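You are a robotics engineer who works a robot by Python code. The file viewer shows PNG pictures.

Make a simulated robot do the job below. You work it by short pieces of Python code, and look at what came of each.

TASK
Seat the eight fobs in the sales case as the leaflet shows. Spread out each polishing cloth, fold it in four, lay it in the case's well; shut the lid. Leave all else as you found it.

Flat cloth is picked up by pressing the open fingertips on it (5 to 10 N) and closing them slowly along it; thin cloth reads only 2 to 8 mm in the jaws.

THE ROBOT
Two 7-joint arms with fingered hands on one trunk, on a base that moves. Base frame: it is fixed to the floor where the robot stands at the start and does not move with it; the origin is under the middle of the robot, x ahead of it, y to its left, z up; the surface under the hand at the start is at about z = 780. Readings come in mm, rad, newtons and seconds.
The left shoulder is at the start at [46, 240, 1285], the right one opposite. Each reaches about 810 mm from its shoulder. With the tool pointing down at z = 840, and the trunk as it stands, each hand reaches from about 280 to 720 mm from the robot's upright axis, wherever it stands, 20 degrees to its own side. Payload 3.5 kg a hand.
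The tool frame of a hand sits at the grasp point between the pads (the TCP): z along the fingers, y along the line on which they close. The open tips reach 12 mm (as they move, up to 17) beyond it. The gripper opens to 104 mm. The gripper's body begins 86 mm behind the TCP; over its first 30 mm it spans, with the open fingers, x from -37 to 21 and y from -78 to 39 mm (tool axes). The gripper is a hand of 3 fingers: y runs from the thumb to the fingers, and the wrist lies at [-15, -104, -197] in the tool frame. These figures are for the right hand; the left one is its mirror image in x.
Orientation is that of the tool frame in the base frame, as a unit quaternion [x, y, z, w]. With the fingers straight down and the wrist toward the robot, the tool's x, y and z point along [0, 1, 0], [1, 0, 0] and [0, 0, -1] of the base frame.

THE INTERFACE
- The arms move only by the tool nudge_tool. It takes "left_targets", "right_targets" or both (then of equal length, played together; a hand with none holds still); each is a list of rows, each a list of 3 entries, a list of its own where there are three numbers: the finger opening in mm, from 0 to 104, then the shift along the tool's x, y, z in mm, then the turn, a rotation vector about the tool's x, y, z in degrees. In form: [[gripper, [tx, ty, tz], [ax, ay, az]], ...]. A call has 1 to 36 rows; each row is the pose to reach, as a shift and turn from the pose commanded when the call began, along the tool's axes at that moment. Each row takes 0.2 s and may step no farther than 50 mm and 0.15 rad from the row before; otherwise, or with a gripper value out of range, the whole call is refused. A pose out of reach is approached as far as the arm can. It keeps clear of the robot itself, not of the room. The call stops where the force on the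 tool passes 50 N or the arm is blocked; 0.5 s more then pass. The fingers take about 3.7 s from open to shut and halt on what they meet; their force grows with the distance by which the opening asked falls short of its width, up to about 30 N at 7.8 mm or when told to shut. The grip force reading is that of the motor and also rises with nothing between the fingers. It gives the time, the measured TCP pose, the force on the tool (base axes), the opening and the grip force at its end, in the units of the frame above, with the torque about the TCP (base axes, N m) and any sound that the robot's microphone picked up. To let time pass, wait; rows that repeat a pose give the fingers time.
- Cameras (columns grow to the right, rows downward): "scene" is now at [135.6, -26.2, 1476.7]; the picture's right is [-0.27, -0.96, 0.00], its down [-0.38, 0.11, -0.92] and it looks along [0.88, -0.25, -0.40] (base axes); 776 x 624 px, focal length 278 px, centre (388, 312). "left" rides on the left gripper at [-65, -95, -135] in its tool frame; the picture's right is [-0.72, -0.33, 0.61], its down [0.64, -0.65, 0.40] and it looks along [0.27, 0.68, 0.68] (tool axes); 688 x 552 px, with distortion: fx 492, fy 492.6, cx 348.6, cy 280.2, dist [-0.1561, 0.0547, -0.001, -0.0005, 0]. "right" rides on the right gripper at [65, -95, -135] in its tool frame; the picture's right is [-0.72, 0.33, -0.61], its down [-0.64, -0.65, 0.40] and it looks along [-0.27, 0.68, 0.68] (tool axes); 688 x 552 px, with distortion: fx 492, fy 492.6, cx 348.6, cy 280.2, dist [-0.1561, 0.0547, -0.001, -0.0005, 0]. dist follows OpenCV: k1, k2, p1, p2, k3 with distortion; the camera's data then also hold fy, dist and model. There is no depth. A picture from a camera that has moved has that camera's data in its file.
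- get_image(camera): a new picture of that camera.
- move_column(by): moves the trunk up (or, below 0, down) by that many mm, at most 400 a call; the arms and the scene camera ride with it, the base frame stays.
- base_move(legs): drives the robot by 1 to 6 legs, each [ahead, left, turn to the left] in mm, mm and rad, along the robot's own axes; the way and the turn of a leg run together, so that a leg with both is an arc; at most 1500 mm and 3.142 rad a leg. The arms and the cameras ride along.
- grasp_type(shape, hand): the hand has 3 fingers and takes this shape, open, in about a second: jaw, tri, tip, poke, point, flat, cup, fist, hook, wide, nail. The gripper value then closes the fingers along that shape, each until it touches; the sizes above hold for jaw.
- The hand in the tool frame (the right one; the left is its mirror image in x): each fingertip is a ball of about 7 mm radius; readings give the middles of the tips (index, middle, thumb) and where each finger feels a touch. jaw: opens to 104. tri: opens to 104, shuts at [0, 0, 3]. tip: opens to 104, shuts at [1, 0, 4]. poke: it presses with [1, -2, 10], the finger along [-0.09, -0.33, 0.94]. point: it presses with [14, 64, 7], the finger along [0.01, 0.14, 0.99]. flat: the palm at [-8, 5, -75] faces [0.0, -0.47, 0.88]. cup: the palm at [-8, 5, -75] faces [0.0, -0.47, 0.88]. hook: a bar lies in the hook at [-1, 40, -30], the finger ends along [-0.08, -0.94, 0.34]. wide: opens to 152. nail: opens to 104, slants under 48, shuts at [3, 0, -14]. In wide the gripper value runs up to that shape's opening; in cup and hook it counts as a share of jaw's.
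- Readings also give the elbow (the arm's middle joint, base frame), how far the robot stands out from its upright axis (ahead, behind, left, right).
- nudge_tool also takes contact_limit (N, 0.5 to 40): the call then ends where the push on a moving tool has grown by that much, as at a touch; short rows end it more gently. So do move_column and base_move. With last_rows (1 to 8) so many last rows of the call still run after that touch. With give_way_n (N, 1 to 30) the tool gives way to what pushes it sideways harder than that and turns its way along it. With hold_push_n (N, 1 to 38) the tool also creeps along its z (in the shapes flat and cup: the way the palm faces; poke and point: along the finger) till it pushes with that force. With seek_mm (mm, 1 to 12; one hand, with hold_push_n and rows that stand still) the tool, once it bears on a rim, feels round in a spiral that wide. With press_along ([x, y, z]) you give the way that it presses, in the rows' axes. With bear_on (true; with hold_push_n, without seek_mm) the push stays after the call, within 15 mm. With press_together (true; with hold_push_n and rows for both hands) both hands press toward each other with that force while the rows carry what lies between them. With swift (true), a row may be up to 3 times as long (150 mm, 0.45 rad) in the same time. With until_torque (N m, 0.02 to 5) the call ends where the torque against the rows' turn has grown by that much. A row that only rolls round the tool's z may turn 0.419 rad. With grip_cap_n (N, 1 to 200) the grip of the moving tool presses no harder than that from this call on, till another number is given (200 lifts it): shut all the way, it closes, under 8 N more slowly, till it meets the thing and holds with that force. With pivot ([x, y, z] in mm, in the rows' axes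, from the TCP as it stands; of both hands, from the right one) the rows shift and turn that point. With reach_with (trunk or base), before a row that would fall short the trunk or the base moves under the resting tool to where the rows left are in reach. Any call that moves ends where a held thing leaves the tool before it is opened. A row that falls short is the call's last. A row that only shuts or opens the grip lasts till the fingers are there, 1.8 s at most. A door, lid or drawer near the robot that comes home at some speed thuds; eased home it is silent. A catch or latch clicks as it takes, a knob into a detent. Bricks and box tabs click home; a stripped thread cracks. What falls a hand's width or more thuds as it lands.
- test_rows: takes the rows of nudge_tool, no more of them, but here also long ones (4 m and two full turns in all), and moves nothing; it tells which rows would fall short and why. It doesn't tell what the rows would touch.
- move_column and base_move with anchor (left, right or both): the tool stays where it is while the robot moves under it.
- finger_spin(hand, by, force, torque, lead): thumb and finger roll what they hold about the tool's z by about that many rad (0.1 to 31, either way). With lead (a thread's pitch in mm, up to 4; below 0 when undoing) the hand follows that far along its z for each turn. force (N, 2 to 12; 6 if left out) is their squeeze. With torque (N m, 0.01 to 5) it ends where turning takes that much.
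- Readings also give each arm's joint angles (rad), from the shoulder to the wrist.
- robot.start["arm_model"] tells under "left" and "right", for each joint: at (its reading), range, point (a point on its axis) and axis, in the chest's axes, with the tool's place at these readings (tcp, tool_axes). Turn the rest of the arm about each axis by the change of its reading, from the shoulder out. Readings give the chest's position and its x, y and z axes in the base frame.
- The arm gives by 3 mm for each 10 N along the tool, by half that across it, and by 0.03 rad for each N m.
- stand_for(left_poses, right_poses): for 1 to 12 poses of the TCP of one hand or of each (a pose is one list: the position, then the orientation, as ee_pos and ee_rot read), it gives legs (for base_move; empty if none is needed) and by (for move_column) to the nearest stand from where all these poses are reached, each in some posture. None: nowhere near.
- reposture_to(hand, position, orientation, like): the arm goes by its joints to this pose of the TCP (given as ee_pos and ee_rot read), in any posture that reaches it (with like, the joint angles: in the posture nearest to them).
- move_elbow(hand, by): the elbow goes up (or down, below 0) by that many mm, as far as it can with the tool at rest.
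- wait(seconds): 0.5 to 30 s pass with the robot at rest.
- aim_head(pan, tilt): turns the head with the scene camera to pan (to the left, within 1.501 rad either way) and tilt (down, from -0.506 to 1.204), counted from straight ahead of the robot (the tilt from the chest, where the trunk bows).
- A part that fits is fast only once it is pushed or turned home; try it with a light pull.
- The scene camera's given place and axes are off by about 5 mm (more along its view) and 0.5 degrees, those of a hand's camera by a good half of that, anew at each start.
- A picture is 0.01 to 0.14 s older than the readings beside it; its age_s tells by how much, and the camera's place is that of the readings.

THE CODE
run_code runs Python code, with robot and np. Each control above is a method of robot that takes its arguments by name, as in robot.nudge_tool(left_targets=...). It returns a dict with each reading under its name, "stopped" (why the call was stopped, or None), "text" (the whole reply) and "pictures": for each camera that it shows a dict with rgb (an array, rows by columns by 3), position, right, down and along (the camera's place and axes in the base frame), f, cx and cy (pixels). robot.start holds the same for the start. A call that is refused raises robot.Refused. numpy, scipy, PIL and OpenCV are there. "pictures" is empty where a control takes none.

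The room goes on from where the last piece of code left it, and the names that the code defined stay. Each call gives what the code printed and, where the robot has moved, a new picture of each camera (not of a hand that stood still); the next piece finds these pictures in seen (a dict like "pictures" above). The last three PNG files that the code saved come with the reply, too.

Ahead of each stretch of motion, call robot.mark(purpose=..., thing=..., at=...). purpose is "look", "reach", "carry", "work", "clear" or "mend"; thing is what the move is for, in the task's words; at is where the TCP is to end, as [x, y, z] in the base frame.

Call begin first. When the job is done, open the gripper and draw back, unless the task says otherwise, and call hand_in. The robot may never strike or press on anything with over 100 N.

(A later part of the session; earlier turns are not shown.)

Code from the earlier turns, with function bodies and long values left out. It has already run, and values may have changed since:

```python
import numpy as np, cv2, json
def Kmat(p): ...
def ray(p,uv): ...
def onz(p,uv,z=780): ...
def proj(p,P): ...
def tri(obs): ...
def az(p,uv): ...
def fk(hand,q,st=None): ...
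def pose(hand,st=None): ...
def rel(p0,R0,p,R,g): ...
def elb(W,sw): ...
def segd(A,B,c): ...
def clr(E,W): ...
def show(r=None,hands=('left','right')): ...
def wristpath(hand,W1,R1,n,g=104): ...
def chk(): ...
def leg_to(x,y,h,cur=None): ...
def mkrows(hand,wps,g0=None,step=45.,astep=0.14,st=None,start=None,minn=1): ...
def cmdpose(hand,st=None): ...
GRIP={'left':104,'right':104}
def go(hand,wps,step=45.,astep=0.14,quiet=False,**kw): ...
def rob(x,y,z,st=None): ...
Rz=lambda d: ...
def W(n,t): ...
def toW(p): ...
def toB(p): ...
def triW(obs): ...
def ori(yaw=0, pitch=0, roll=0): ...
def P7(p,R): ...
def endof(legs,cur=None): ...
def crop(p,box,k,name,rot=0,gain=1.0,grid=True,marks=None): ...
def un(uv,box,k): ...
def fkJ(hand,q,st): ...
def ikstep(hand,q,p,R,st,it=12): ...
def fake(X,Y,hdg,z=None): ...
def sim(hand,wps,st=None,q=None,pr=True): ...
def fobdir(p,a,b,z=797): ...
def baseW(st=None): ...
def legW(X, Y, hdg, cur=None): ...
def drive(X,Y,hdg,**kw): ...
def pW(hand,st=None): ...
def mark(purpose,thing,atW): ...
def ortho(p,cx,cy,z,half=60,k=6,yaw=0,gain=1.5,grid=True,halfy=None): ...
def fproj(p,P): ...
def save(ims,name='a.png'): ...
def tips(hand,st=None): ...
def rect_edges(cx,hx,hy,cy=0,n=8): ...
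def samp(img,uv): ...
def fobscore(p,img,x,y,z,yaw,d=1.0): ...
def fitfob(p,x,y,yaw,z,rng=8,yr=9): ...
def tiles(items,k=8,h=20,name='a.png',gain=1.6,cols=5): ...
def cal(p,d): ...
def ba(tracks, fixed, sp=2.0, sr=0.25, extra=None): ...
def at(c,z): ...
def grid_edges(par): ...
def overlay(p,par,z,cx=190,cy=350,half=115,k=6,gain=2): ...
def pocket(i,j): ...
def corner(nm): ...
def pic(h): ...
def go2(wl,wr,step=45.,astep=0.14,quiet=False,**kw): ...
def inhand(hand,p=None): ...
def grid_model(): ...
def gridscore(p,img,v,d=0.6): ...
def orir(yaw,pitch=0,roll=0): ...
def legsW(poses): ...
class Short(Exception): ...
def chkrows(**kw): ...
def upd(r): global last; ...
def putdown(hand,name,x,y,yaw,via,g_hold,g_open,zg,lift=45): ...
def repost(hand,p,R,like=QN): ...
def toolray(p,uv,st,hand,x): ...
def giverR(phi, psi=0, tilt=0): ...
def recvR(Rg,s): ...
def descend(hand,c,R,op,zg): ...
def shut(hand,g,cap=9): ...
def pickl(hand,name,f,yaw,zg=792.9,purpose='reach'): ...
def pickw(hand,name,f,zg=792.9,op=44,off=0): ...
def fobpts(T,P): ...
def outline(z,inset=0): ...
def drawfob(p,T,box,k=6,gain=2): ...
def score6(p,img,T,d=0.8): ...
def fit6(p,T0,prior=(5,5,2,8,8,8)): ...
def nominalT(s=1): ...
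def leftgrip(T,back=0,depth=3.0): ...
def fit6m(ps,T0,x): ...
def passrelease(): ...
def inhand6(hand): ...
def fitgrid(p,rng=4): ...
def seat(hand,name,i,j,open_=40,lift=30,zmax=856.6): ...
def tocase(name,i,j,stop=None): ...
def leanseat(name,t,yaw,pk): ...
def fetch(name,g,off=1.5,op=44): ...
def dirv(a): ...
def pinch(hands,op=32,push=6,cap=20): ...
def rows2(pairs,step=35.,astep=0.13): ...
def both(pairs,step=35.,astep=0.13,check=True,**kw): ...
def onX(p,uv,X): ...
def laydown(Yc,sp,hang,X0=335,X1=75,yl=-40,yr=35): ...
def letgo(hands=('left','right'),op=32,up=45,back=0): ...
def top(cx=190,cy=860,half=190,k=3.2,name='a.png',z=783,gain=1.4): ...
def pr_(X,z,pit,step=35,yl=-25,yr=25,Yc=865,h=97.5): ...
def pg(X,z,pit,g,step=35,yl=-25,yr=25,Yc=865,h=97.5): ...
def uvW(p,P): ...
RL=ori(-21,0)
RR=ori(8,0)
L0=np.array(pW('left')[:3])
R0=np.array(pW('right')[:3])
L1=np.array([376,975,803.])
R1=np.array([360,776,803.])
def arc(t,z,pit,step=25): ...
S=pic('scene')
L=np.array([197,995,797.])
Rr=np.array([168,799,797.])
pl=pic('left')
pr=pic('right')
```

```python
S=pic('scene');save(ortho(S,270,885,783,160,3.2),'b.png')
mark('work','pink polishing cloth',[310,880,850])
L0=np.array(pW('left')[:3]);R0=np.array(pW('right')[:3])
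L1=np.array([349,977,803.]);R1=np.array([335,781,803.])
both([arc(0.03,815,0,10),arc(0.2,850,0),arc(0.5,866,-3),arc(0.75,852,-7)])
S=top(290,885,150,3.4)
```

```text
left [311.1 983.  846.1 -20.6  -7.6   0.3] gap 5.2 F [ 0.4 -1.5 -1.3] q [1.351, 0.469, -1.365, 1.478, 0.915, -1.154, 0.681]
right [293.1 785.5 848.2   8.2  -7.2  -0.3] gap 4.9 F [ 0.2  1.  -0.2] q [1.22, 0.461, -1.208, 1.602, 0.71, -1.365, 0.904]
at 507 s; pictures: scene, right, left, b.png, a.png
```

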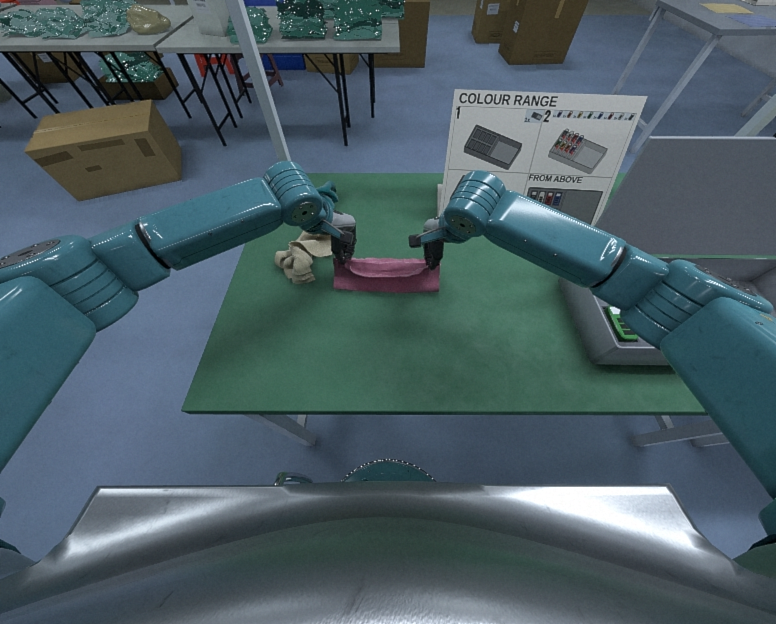

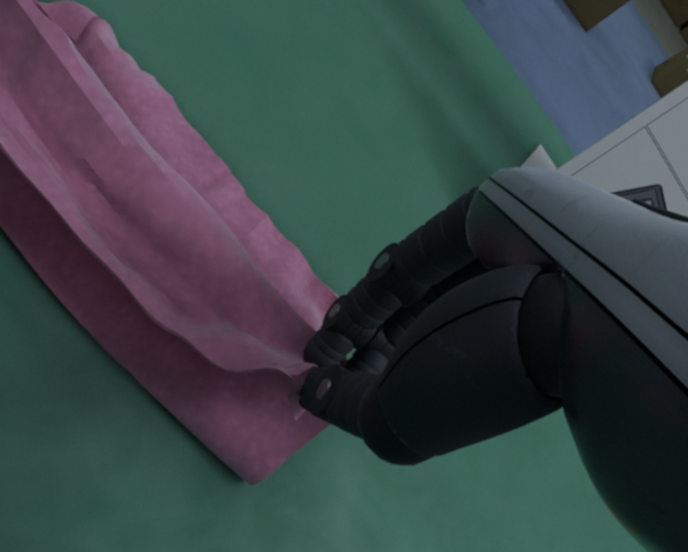

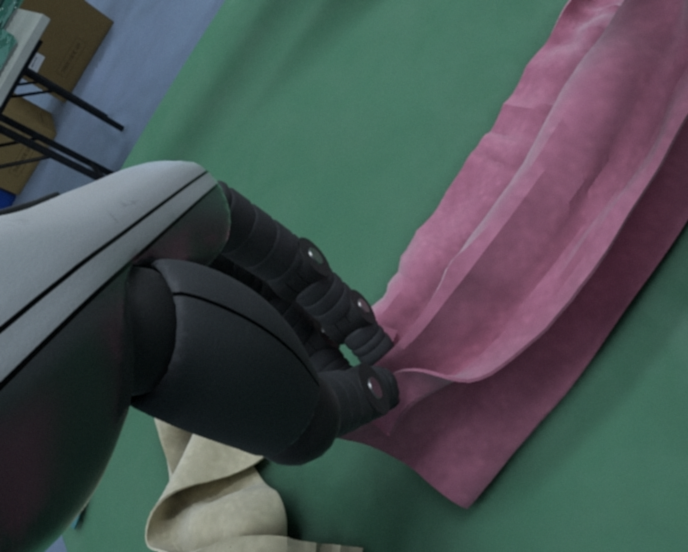

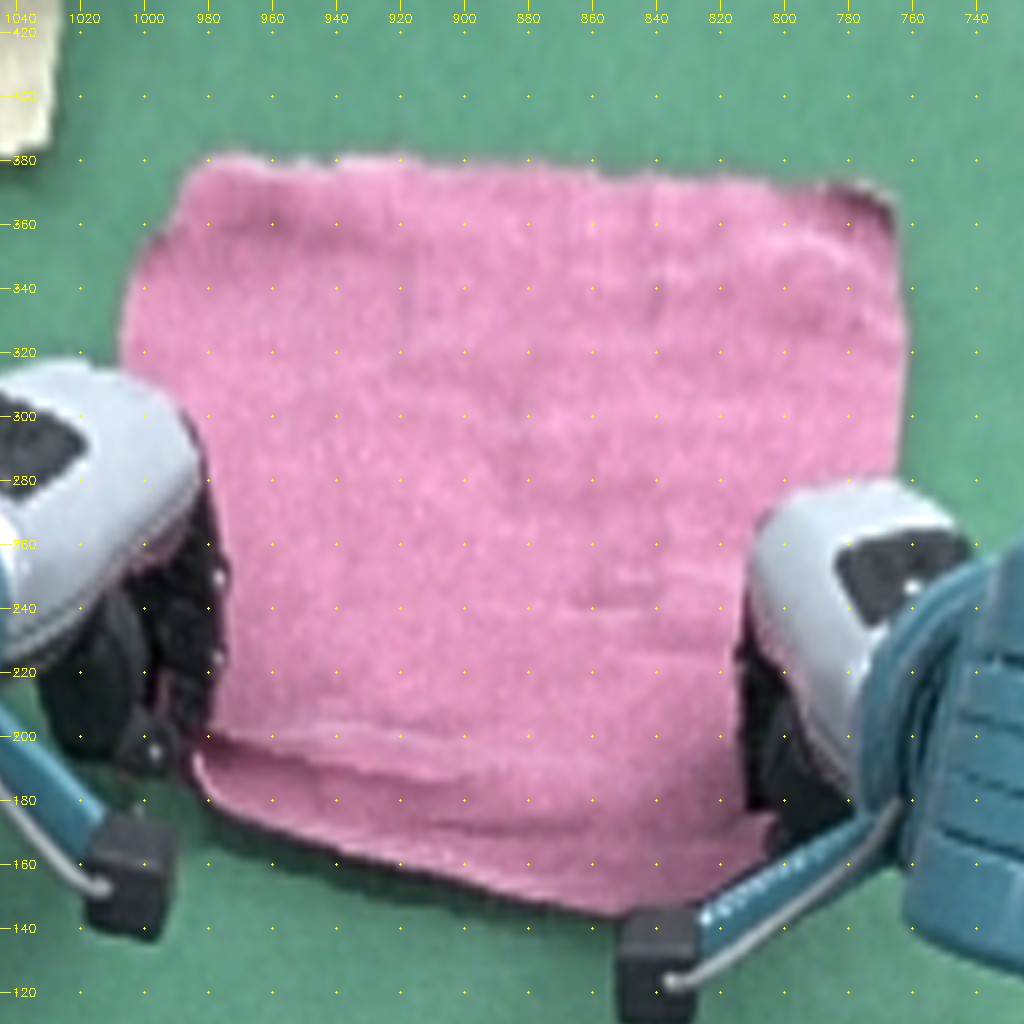

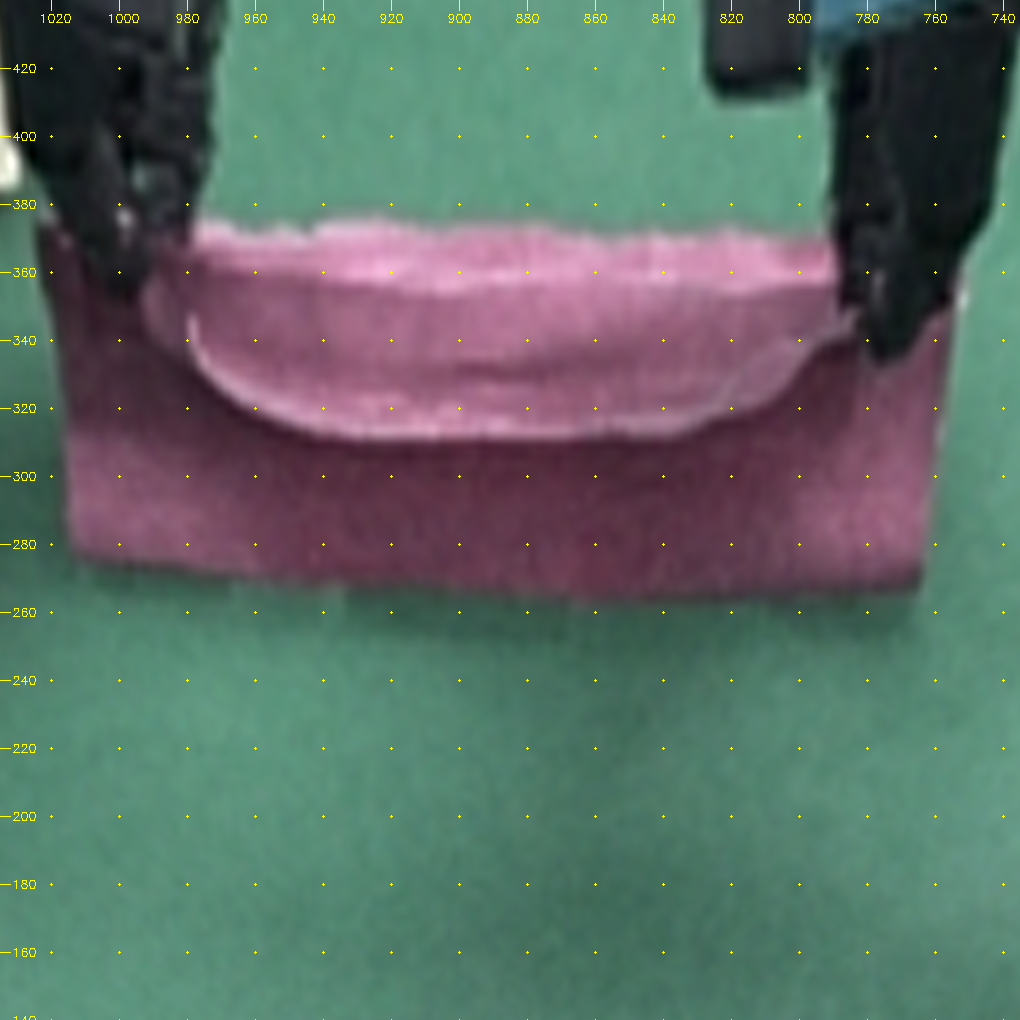

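```python
def pp(L,Rr,pit,step,g,yl=-21,yr=8): return (np.array(L,float),ori(yl,pit),np.array(Rr,float),ori(yr,pit),step,g)
mark('work','pink polishing cloth',[340,883,803])
both([pp([335,982,825],[326,785,825],-10,18,0),pp([344,982,802],[337,785,802],-10,12,0)])
pl=pic('left');pr=pic('right');save([np.array(pl['rgb']),np.array(pr['rgb'])],'b.png')
both([pp([344,982,802],[337,785,802],-10,12,20),pp([344,982,802],[337,785,802],-10,12,20),pp([385,979,801],[378,786,801],-10,11,20),pp([392,979,860],[385,786,860],-3,30,26)])
S=top(290,885,150,3.4)
```

```text
left [343.1 981.6 802.3 -21.  -10.1  -0.1] gap 5.2 F [ 0.1 -1.7  0.1] q [1.319, 0.332, -1.363, 1.148, 0.972, -1.049, 0.497]
right [336.6 784.4 801.8   7.6  -9.9   0.1] gap 4.9 F [-0.3  1.3  0.3] q [1.215, 0.328, -1.208, 1.232, 0.744, -1.206, 0.738]
left [392.2 979.  859.9 -21.1  -3.    0.1] gap 24.8 F [ 0.4 -0.4 -1.4] q [1.422, 0.307, -1.346, 1.068, 1.009, -0.991, 0.44]
right [385.1 785.6 860.    8.   -3.    0.1] gap 23.8 F [-0.2  0.2 -0.3] q [1.33, 0.305, -1.197, 1.166, 0.756, -1.159, 0.7]
at 511 s; pictures: scene, right, left, b.png, a.png
```

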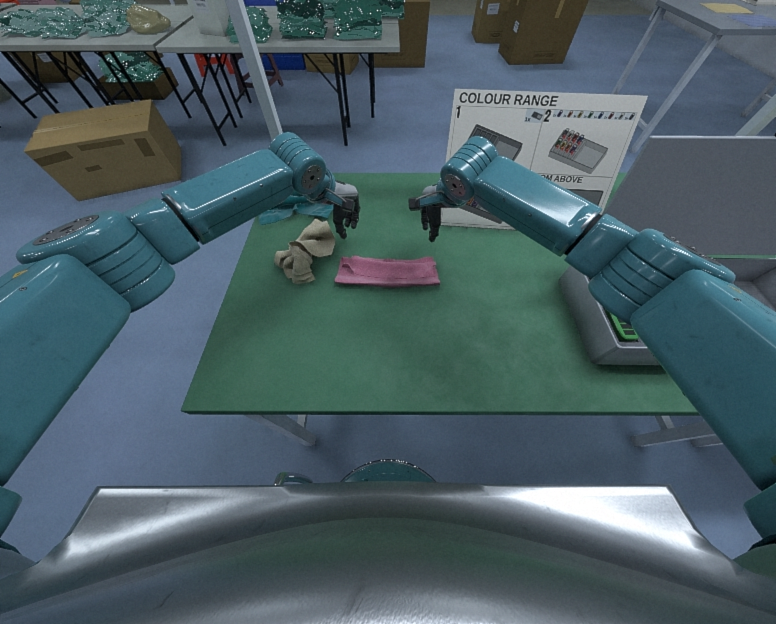

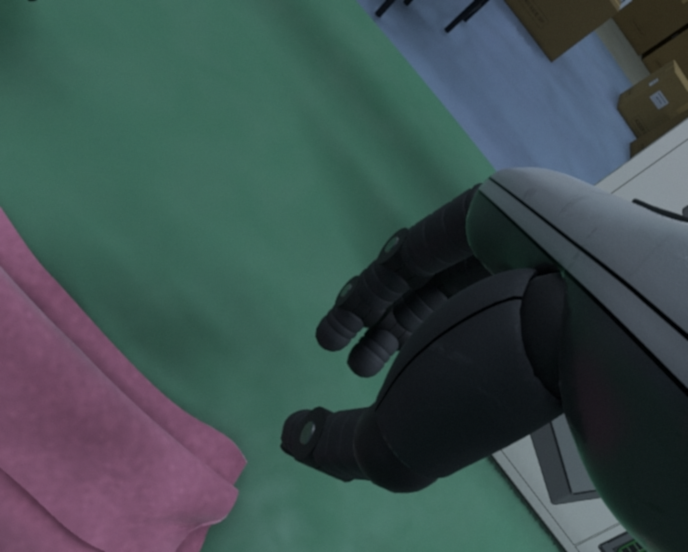

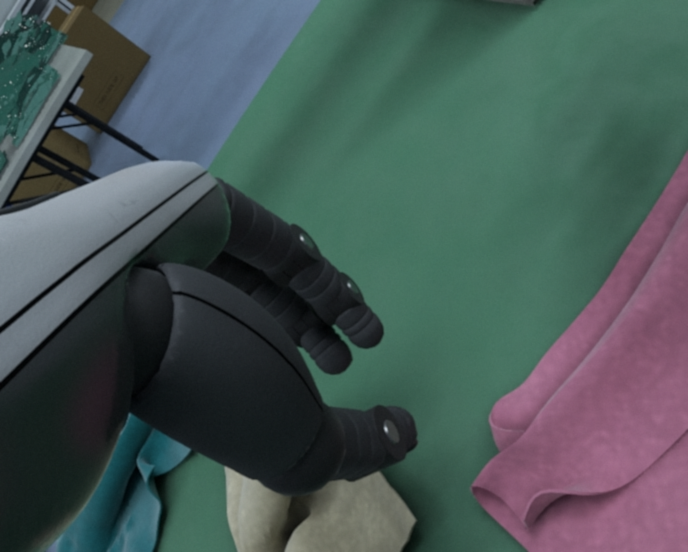

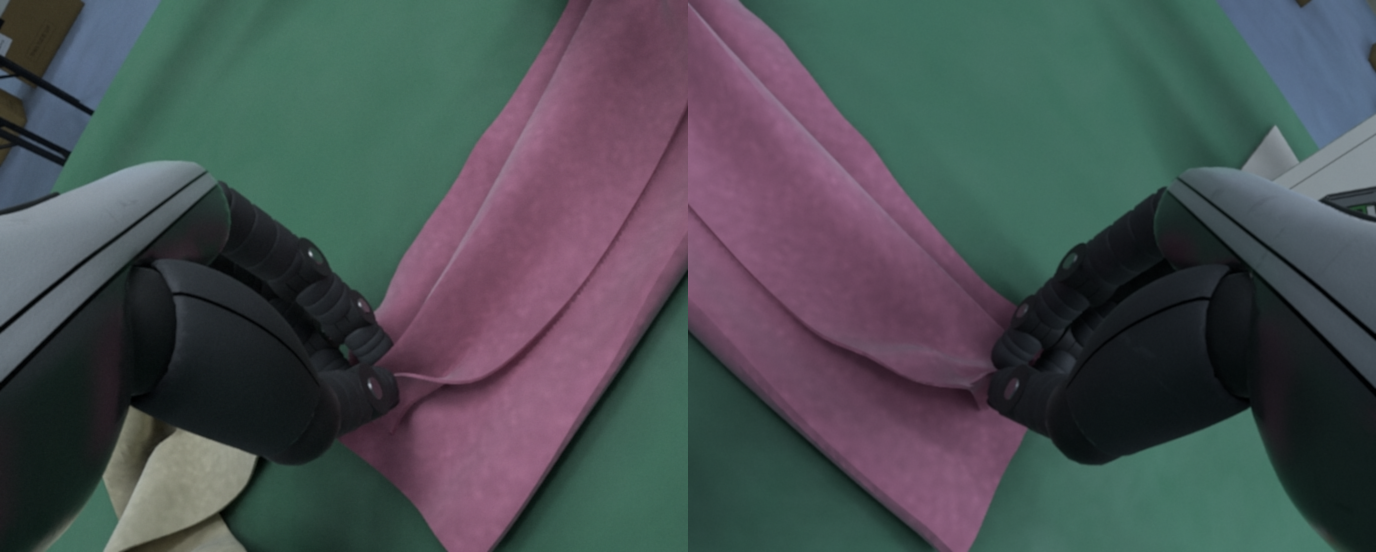

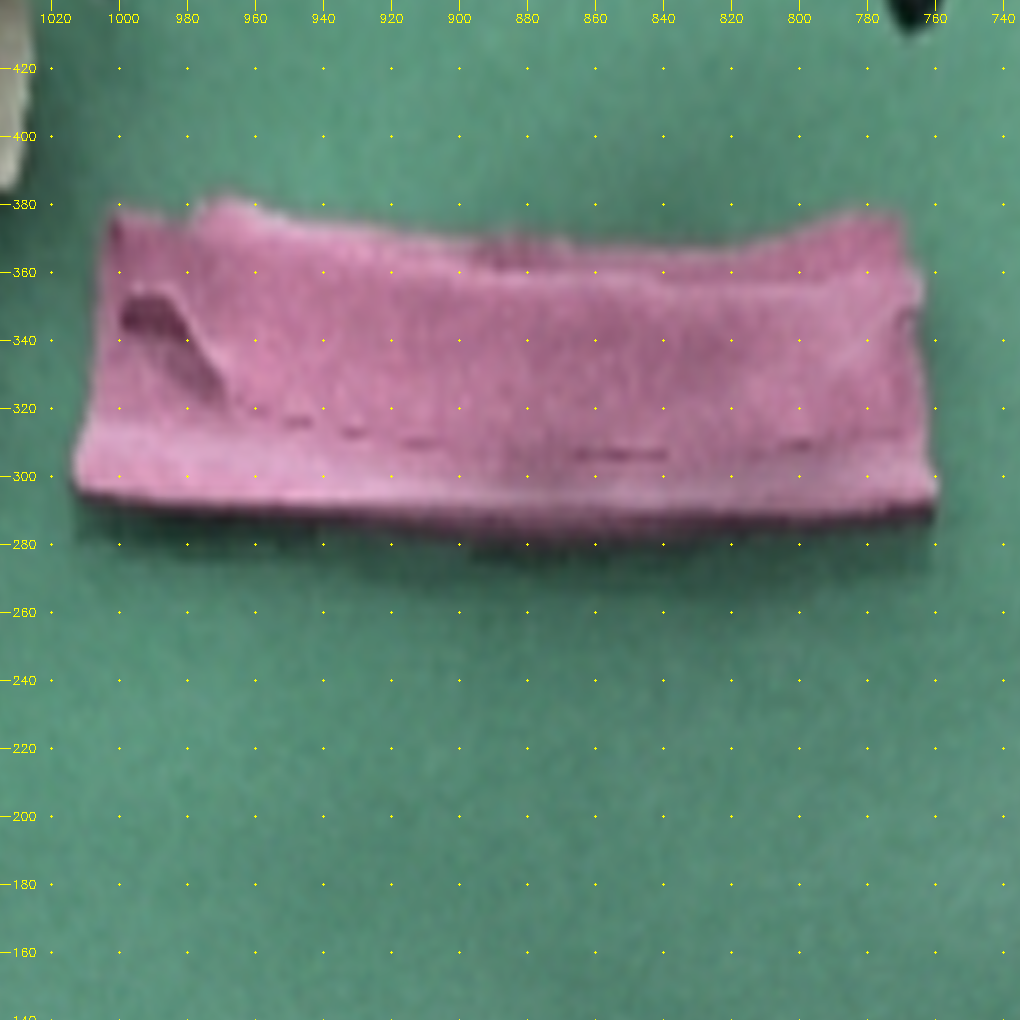

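```python
mark('mend','pink polishing cloth',[315,885,850])
both([pp([320,990,850],[312,781,850],0,35,26,-18,15)])
pl=pic('left');pr=pic('right')
save([ortho(pl,325,965,795,65,5.5,gain=1.6),ortho(pr,325,805,795,65,5.5,gain=1.6)],'a.png')
```

```text
left [320.4 990.7 849.5 -18.    0.3  -0.2] gap 24.8 F [ 1.3 -0.7 -0.3] q [1.311, 0.543, -1.356, 1.583, 0.761, -1.075, 0.808]
right [311.6 781.3 849.8  14.8  -0.1  -0.1] gap 24.1 F [ 0.3  0.3 -0.2] q [1.197, 0.518, -1.206, 1.628, 0.665, -1.201, 0.806]
at 512 s; pictures: scene, right, left, a.png
```

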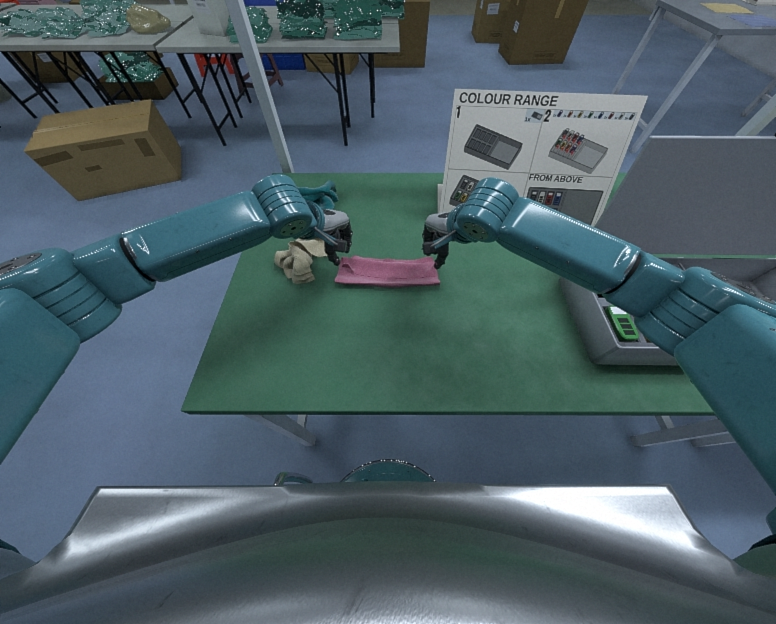

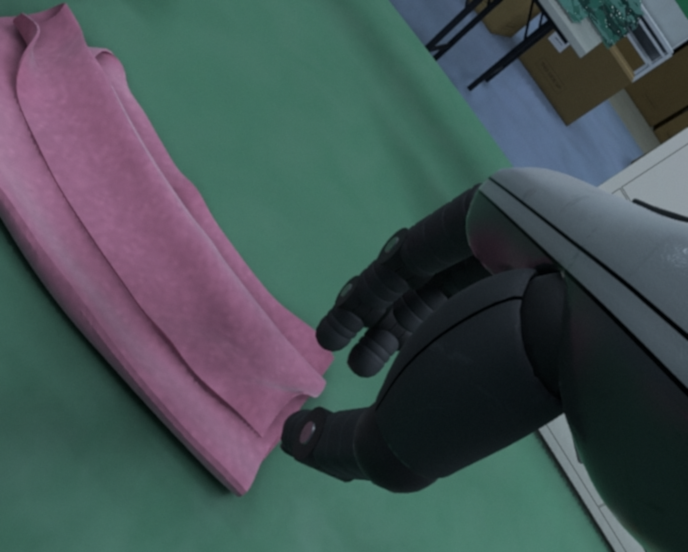

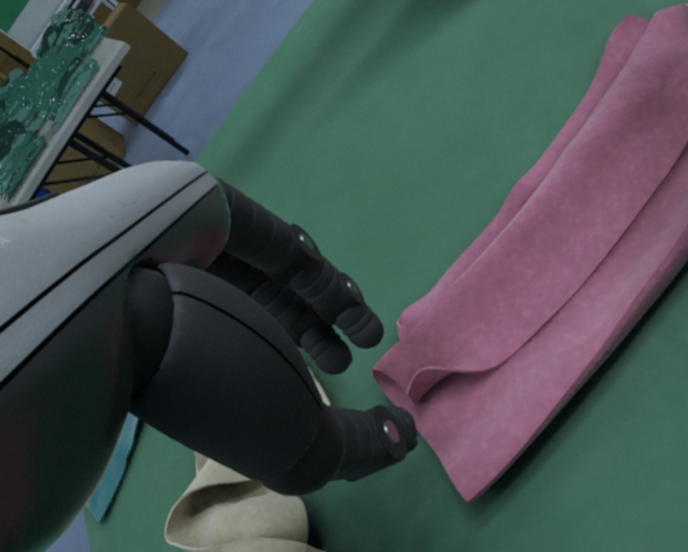

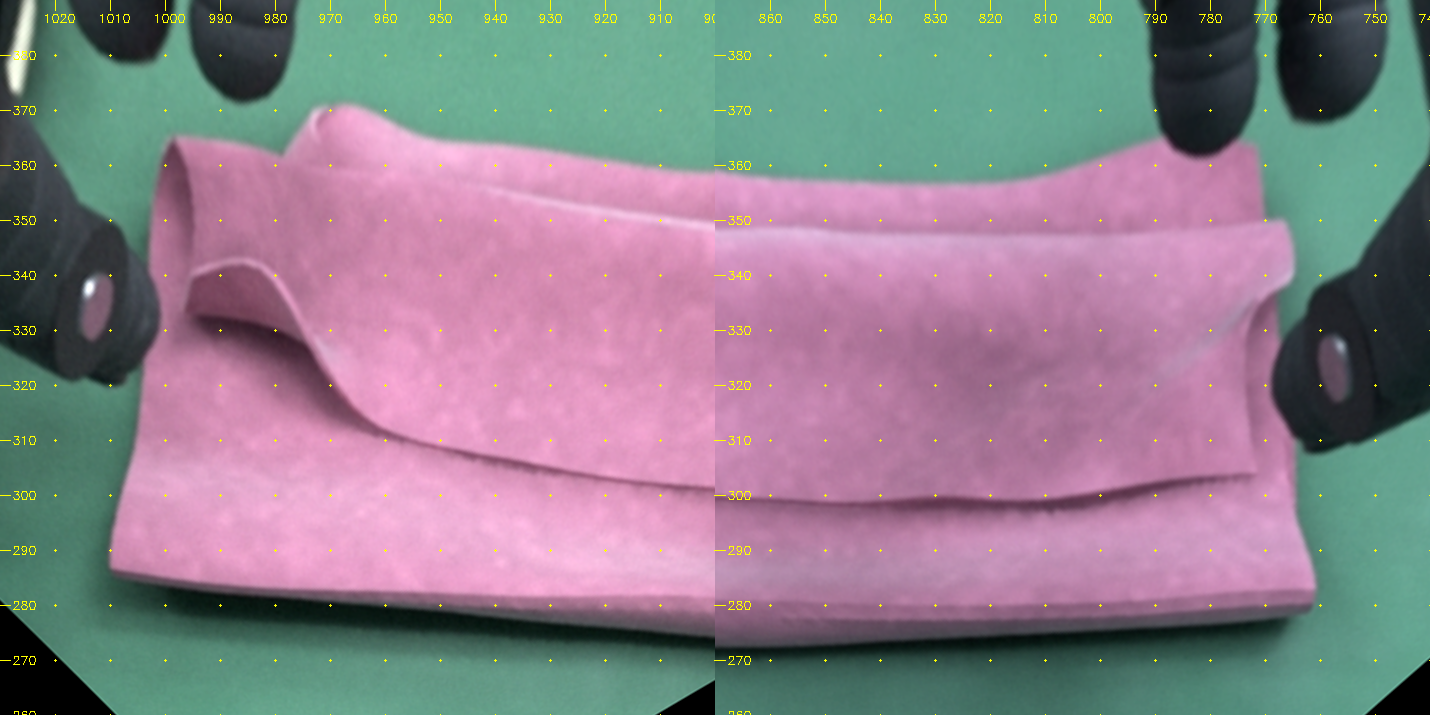

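```python
S=pic('scene')
save([cv2.resize(np.clip(pl['rgb'][0:120,560:688]*1.6,0,255).astype(np.uint8),None,fx=5,fy=5,interpolation=cv2.INTER_CUBIC),cv2.resize(np.clip(pr['rgb'][0:120,0:128]*1.6,0,255).astype(np.uint8),None,fx=5,fy=5,interpolation=cv2.INTER_CUBIC)],'a.png')
print('Zfold left',triW([(pl,(373,370)),(pr,(65,5))]))
print('band corner left',triW([(pl,(416,404)),(pr,(27,41))]))
print('bulge R',triW([(pr,(241,494)),(S,uvW(S,[291,759,783]))]))
print('bulge L',triW([(pl,(468,501)),(S,uvW(S,[298,1013,783]))]))
save([ortho(pl,325,885,790,65,4.5,gain=1.6,halfy=140)],'b.png')
save([ortho(pr,325,885,790,65,4.5,gain=1.6,halfy=140)],'c.png')
```

```text
Zfold left (array([361.5, 997.6, 798.7]), [0.5, 0.5])
band corner left (array([346.6, 999.8, 774.2]), [0.7, 0.7])
bulge R (array([279.1, 762.6, 798. ]), [0.0, 0.0])
bulge L (array([ 284.9, 1008.7,  799.1]), [0.3, 0.3])
at 512 s; pictures: a.png, b.png, c.png
```

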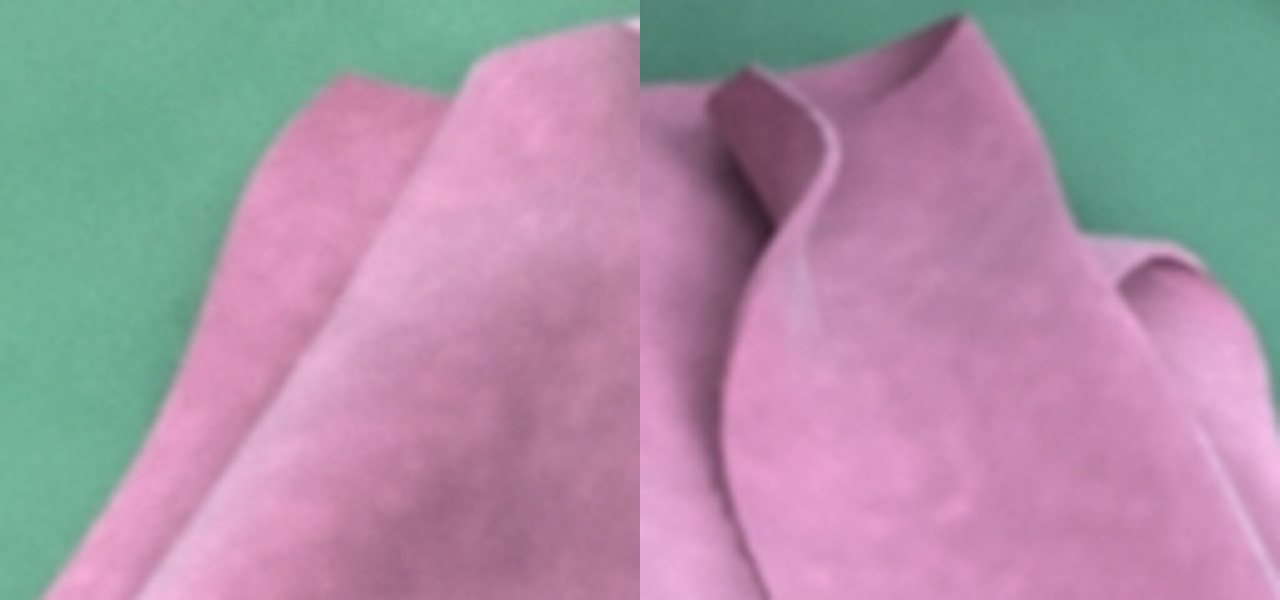

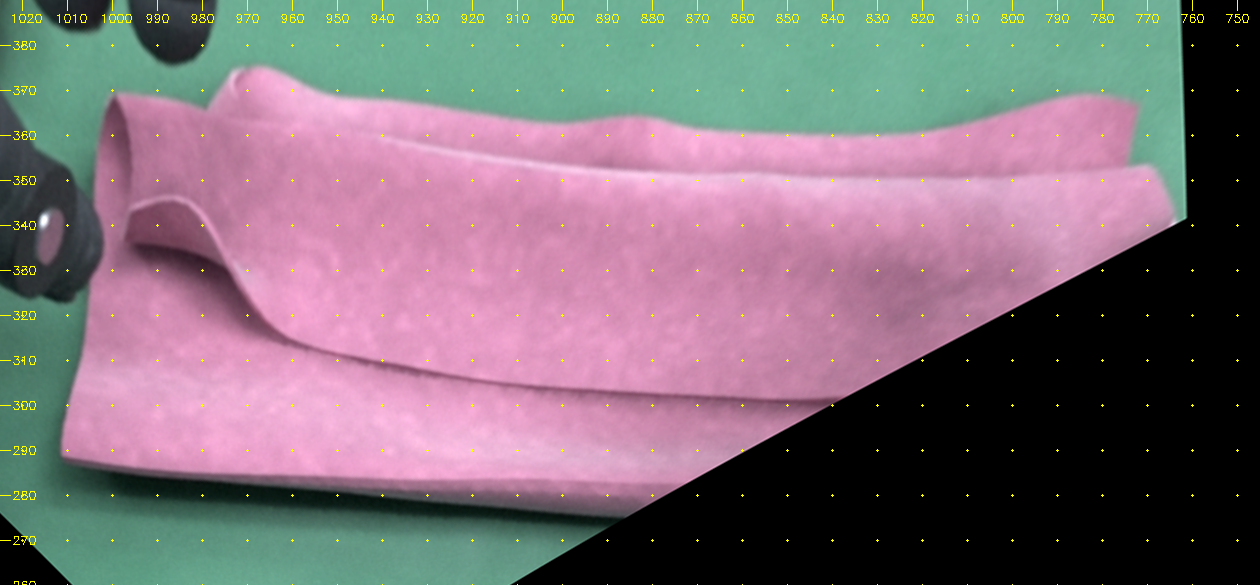

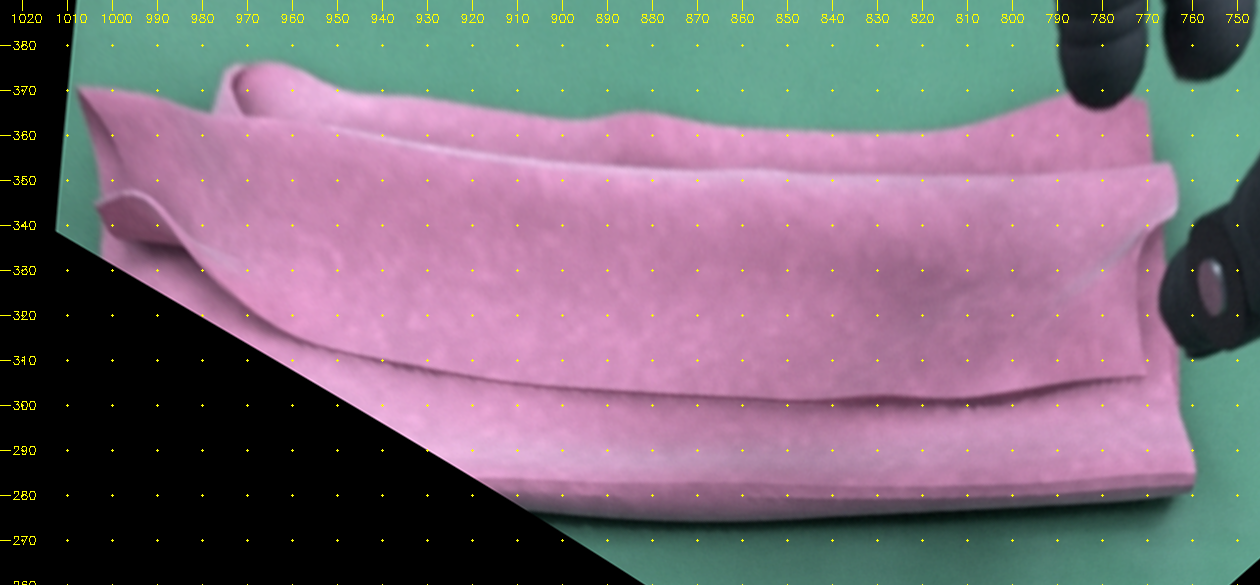

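```python
mark('mend','pink polishing cloth',[281,886,797])
both([pp([284,988,825],[277,784,825],0,30,28,-12,8),pp([284,988,797],[277,784,797],0,10,28,-12,8)])
pl=pic('left');pr=pic('right');save([np.array(pl['rgb']),np.array(pr['rgb'])],'b.png')
pinch(['left','right'],28,5)
mark('work','pink polishing cloth',[315,886,960])
both([pp([286,987,815],[280,785,815],0,10,0,-12,8),pp([315,987,960],[312,785,960],0,30,0,-12,8)])
S=pic('scene');crop(S,(290,150,490,290),6,'a.png',gain=1.5)
```

```text
left [283.4 987.7 797.7 -12.2  -0.1   0.1] gap 26.9 F [ 0.3 -0.9 -0.4] q [1.199, 0.546, -1.414, 1.669, 0.562, -1.115, 1.044]
right [277.4 783.3 797.1   8.1  -0.1   0.1] gap 25.9 F [-0.2  0.1  0. ] q [1.077, 0.524, -1.264, 1.698, 0.471, -1.222, 1.033]
left [283.6 986.4 792.1 -12.3   0.2  -0. ] gap 6.6 gf 20.3 F [-0.9, 1.2, 4.8] None
right [277.3 783.6 792.8   8.1   0.1   0.2] gap 8.4 gf 19.9 F [0.0, 0.9, 5.4] None
[]
left [316.  987.8 956.8 -11.8  -0.5   0.3] gap 5.2 F [ 0.5 -0.8 -0.8] q [1.487, 0.525, -1.265, 1.681, 0.878, -1.368, 0.899]
right [312.6 785.9 957.3   8.1  -0.4  -0.2] gap 6.6 F [-0.8  0.2 -0.4] q [1.375, 0.476, -1.115, 1.7, 0.764, -1.494, 0.899]
at 520 s; pictures: scene, right, left, b.png, a.png
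```

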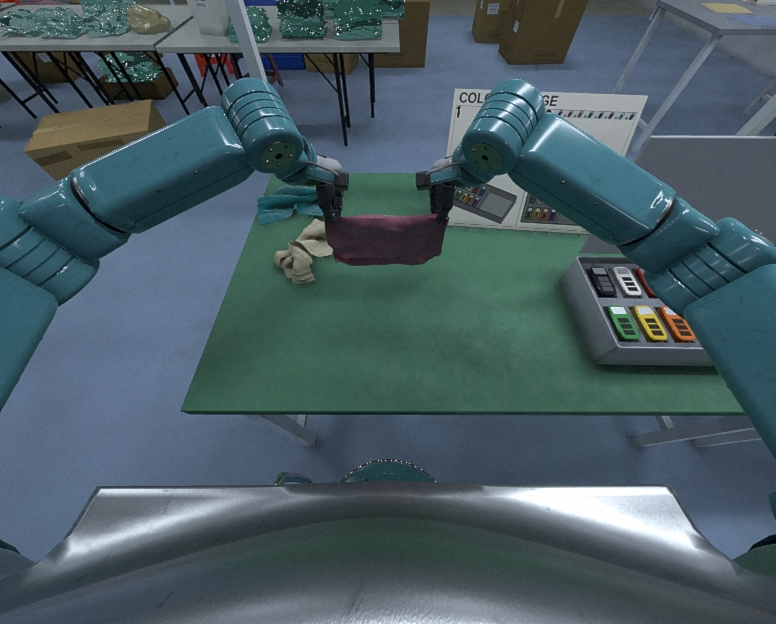

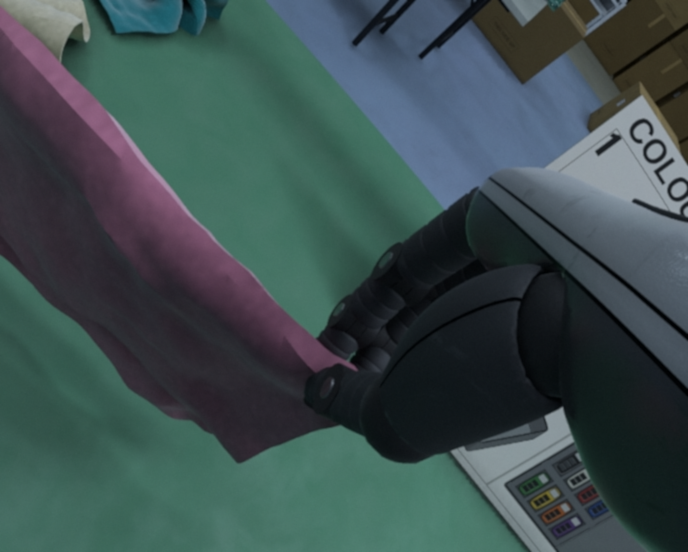

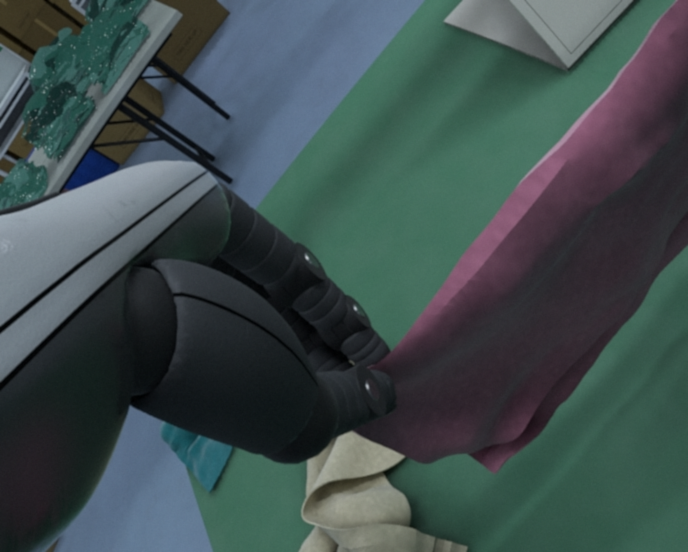

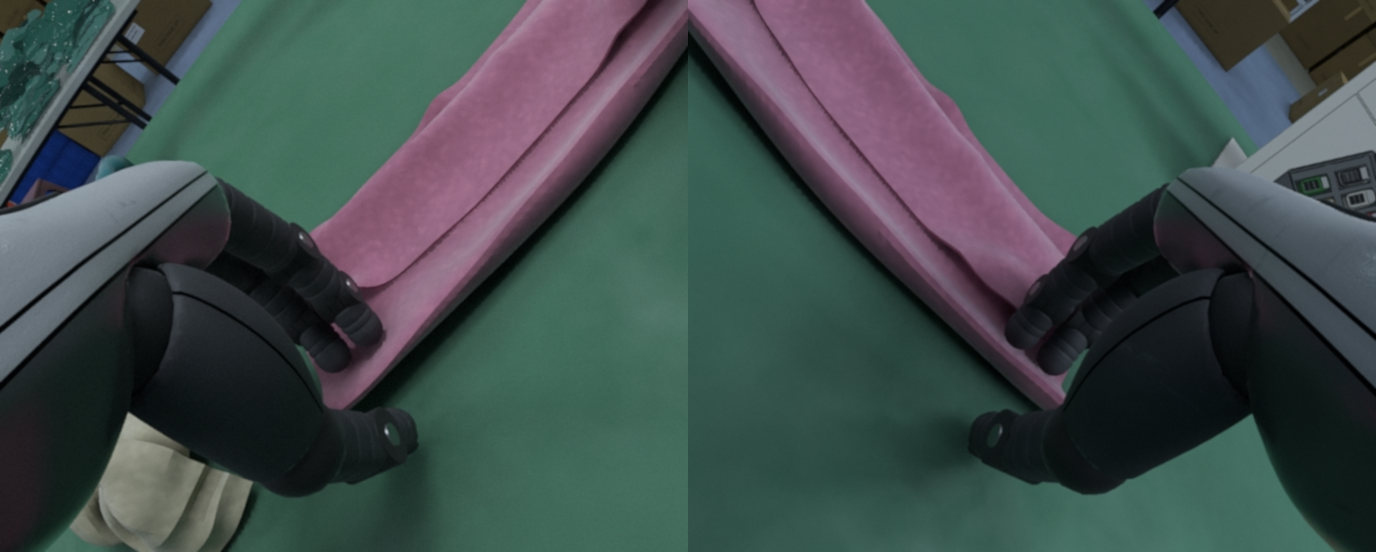

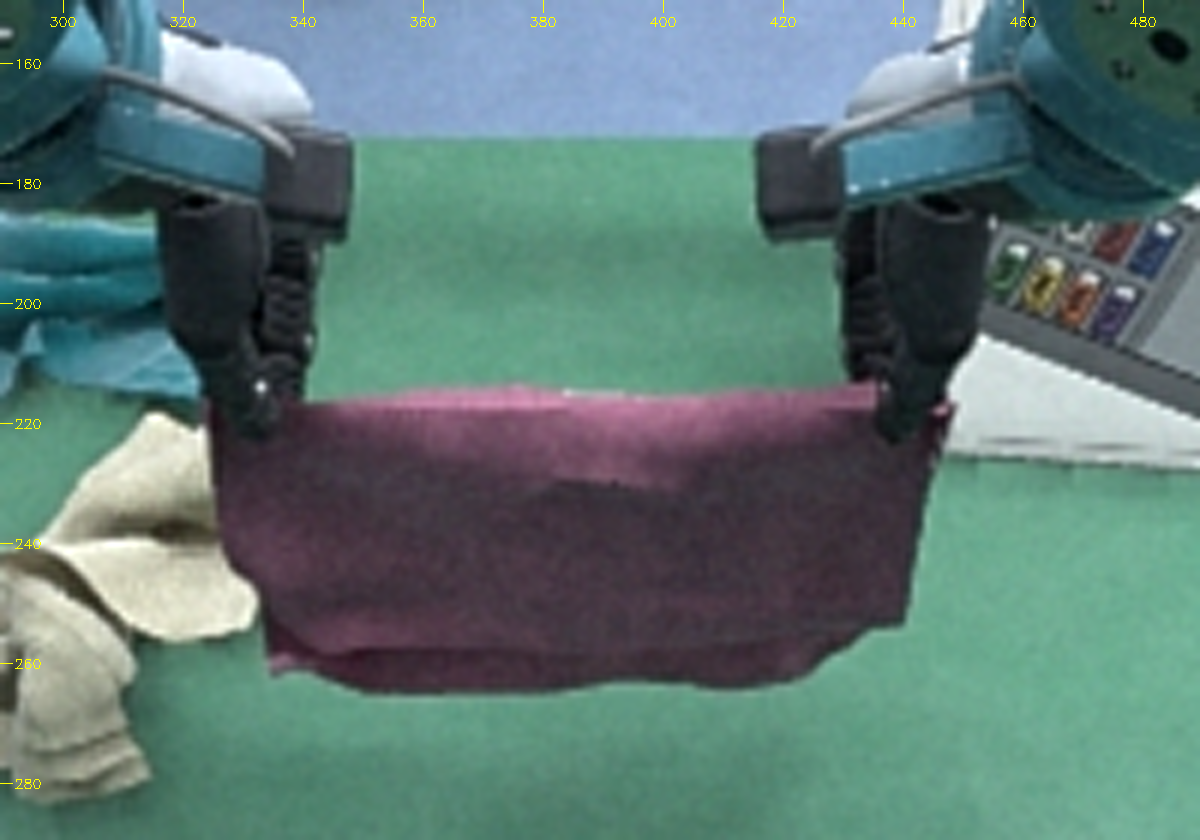

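```python
pl=pic('left');pr=pic('right');S=pic('scene')
crop(S,(400,195,470,275),12,'a.png',gain=2.0)
crop(pr,(140,280,420,500),4,'b.png',gain=2.0)
for uv in [(380,258),(380,265),(415,257),(415,264),(440,253),(335,261)]:
    print(uv, onX(S,uv,315))
```

```text
(380, 258) [315.  901.3 842.8]
(380, 265) [315.  901.8 819.5]
(415, 257) [315.  822.3 845.8]
(415, 264) [315.  820.4 822.7]
(440, 253) [315.  767.9 858.3]
(335, 261) [ 315.  1004.6  833.2]
at 522 s; pictures: a.png, b.png
```

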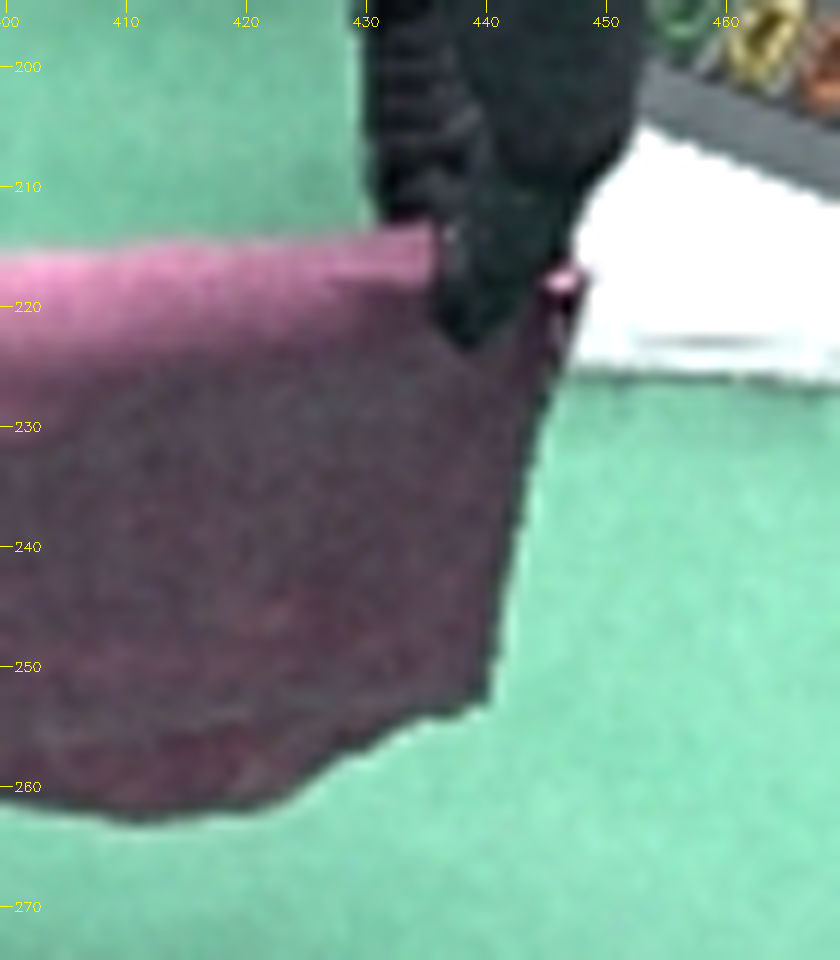

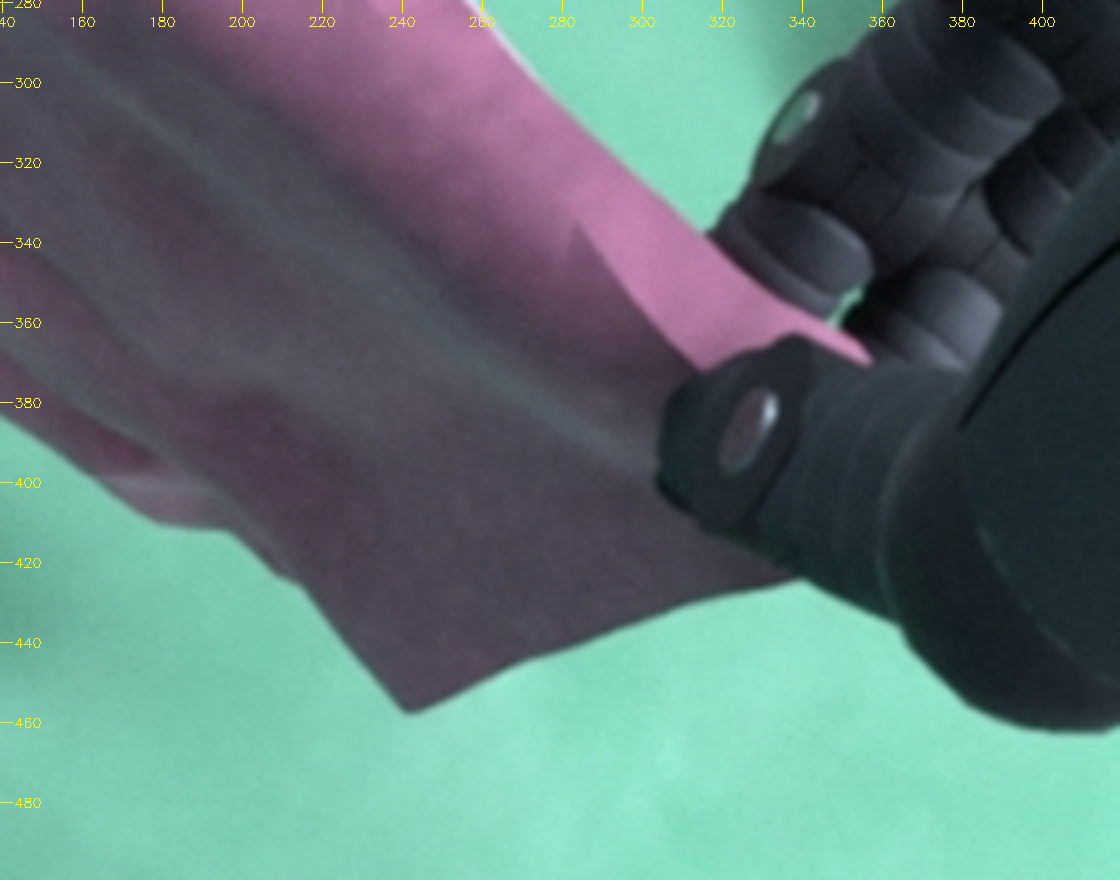

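```python
mark('work','pink polishing cloth',[165,886,803])
def pq(X,z,pit,step,g,Yl=987,Yr=785,yl=-12,yr=8): return pp([X+2,Yl,z],[X-2,Yr,z],pit,step,g,yl,yr)
both([pq(305,930,3,20,0),pq(275,912,6,16,0),pq(245,890,8,18,0),pq(185,815,8,20,0),pq(165,803,8,12,0)])
S=top(240,885,150,3.4)
```

```text
left [166.5 985.9 802.7 -11.7   7.7  -0.4] gap 5.2 F [ 0.4 -1.3 -1.1] q [1.018, 0.712, -1.491, 2.189, 0.152, -1.337, 1.354]
right [163.  784.9 802.7   8.1   7.9  -0.2] gap 6.6 F [ 0.1 -0.4  0.3] q [0.894, 0.677, -1.372, 2.201, 0.094, -1.429, 1.307]
at 526 s; pictures: scene, right, left, a.png
```

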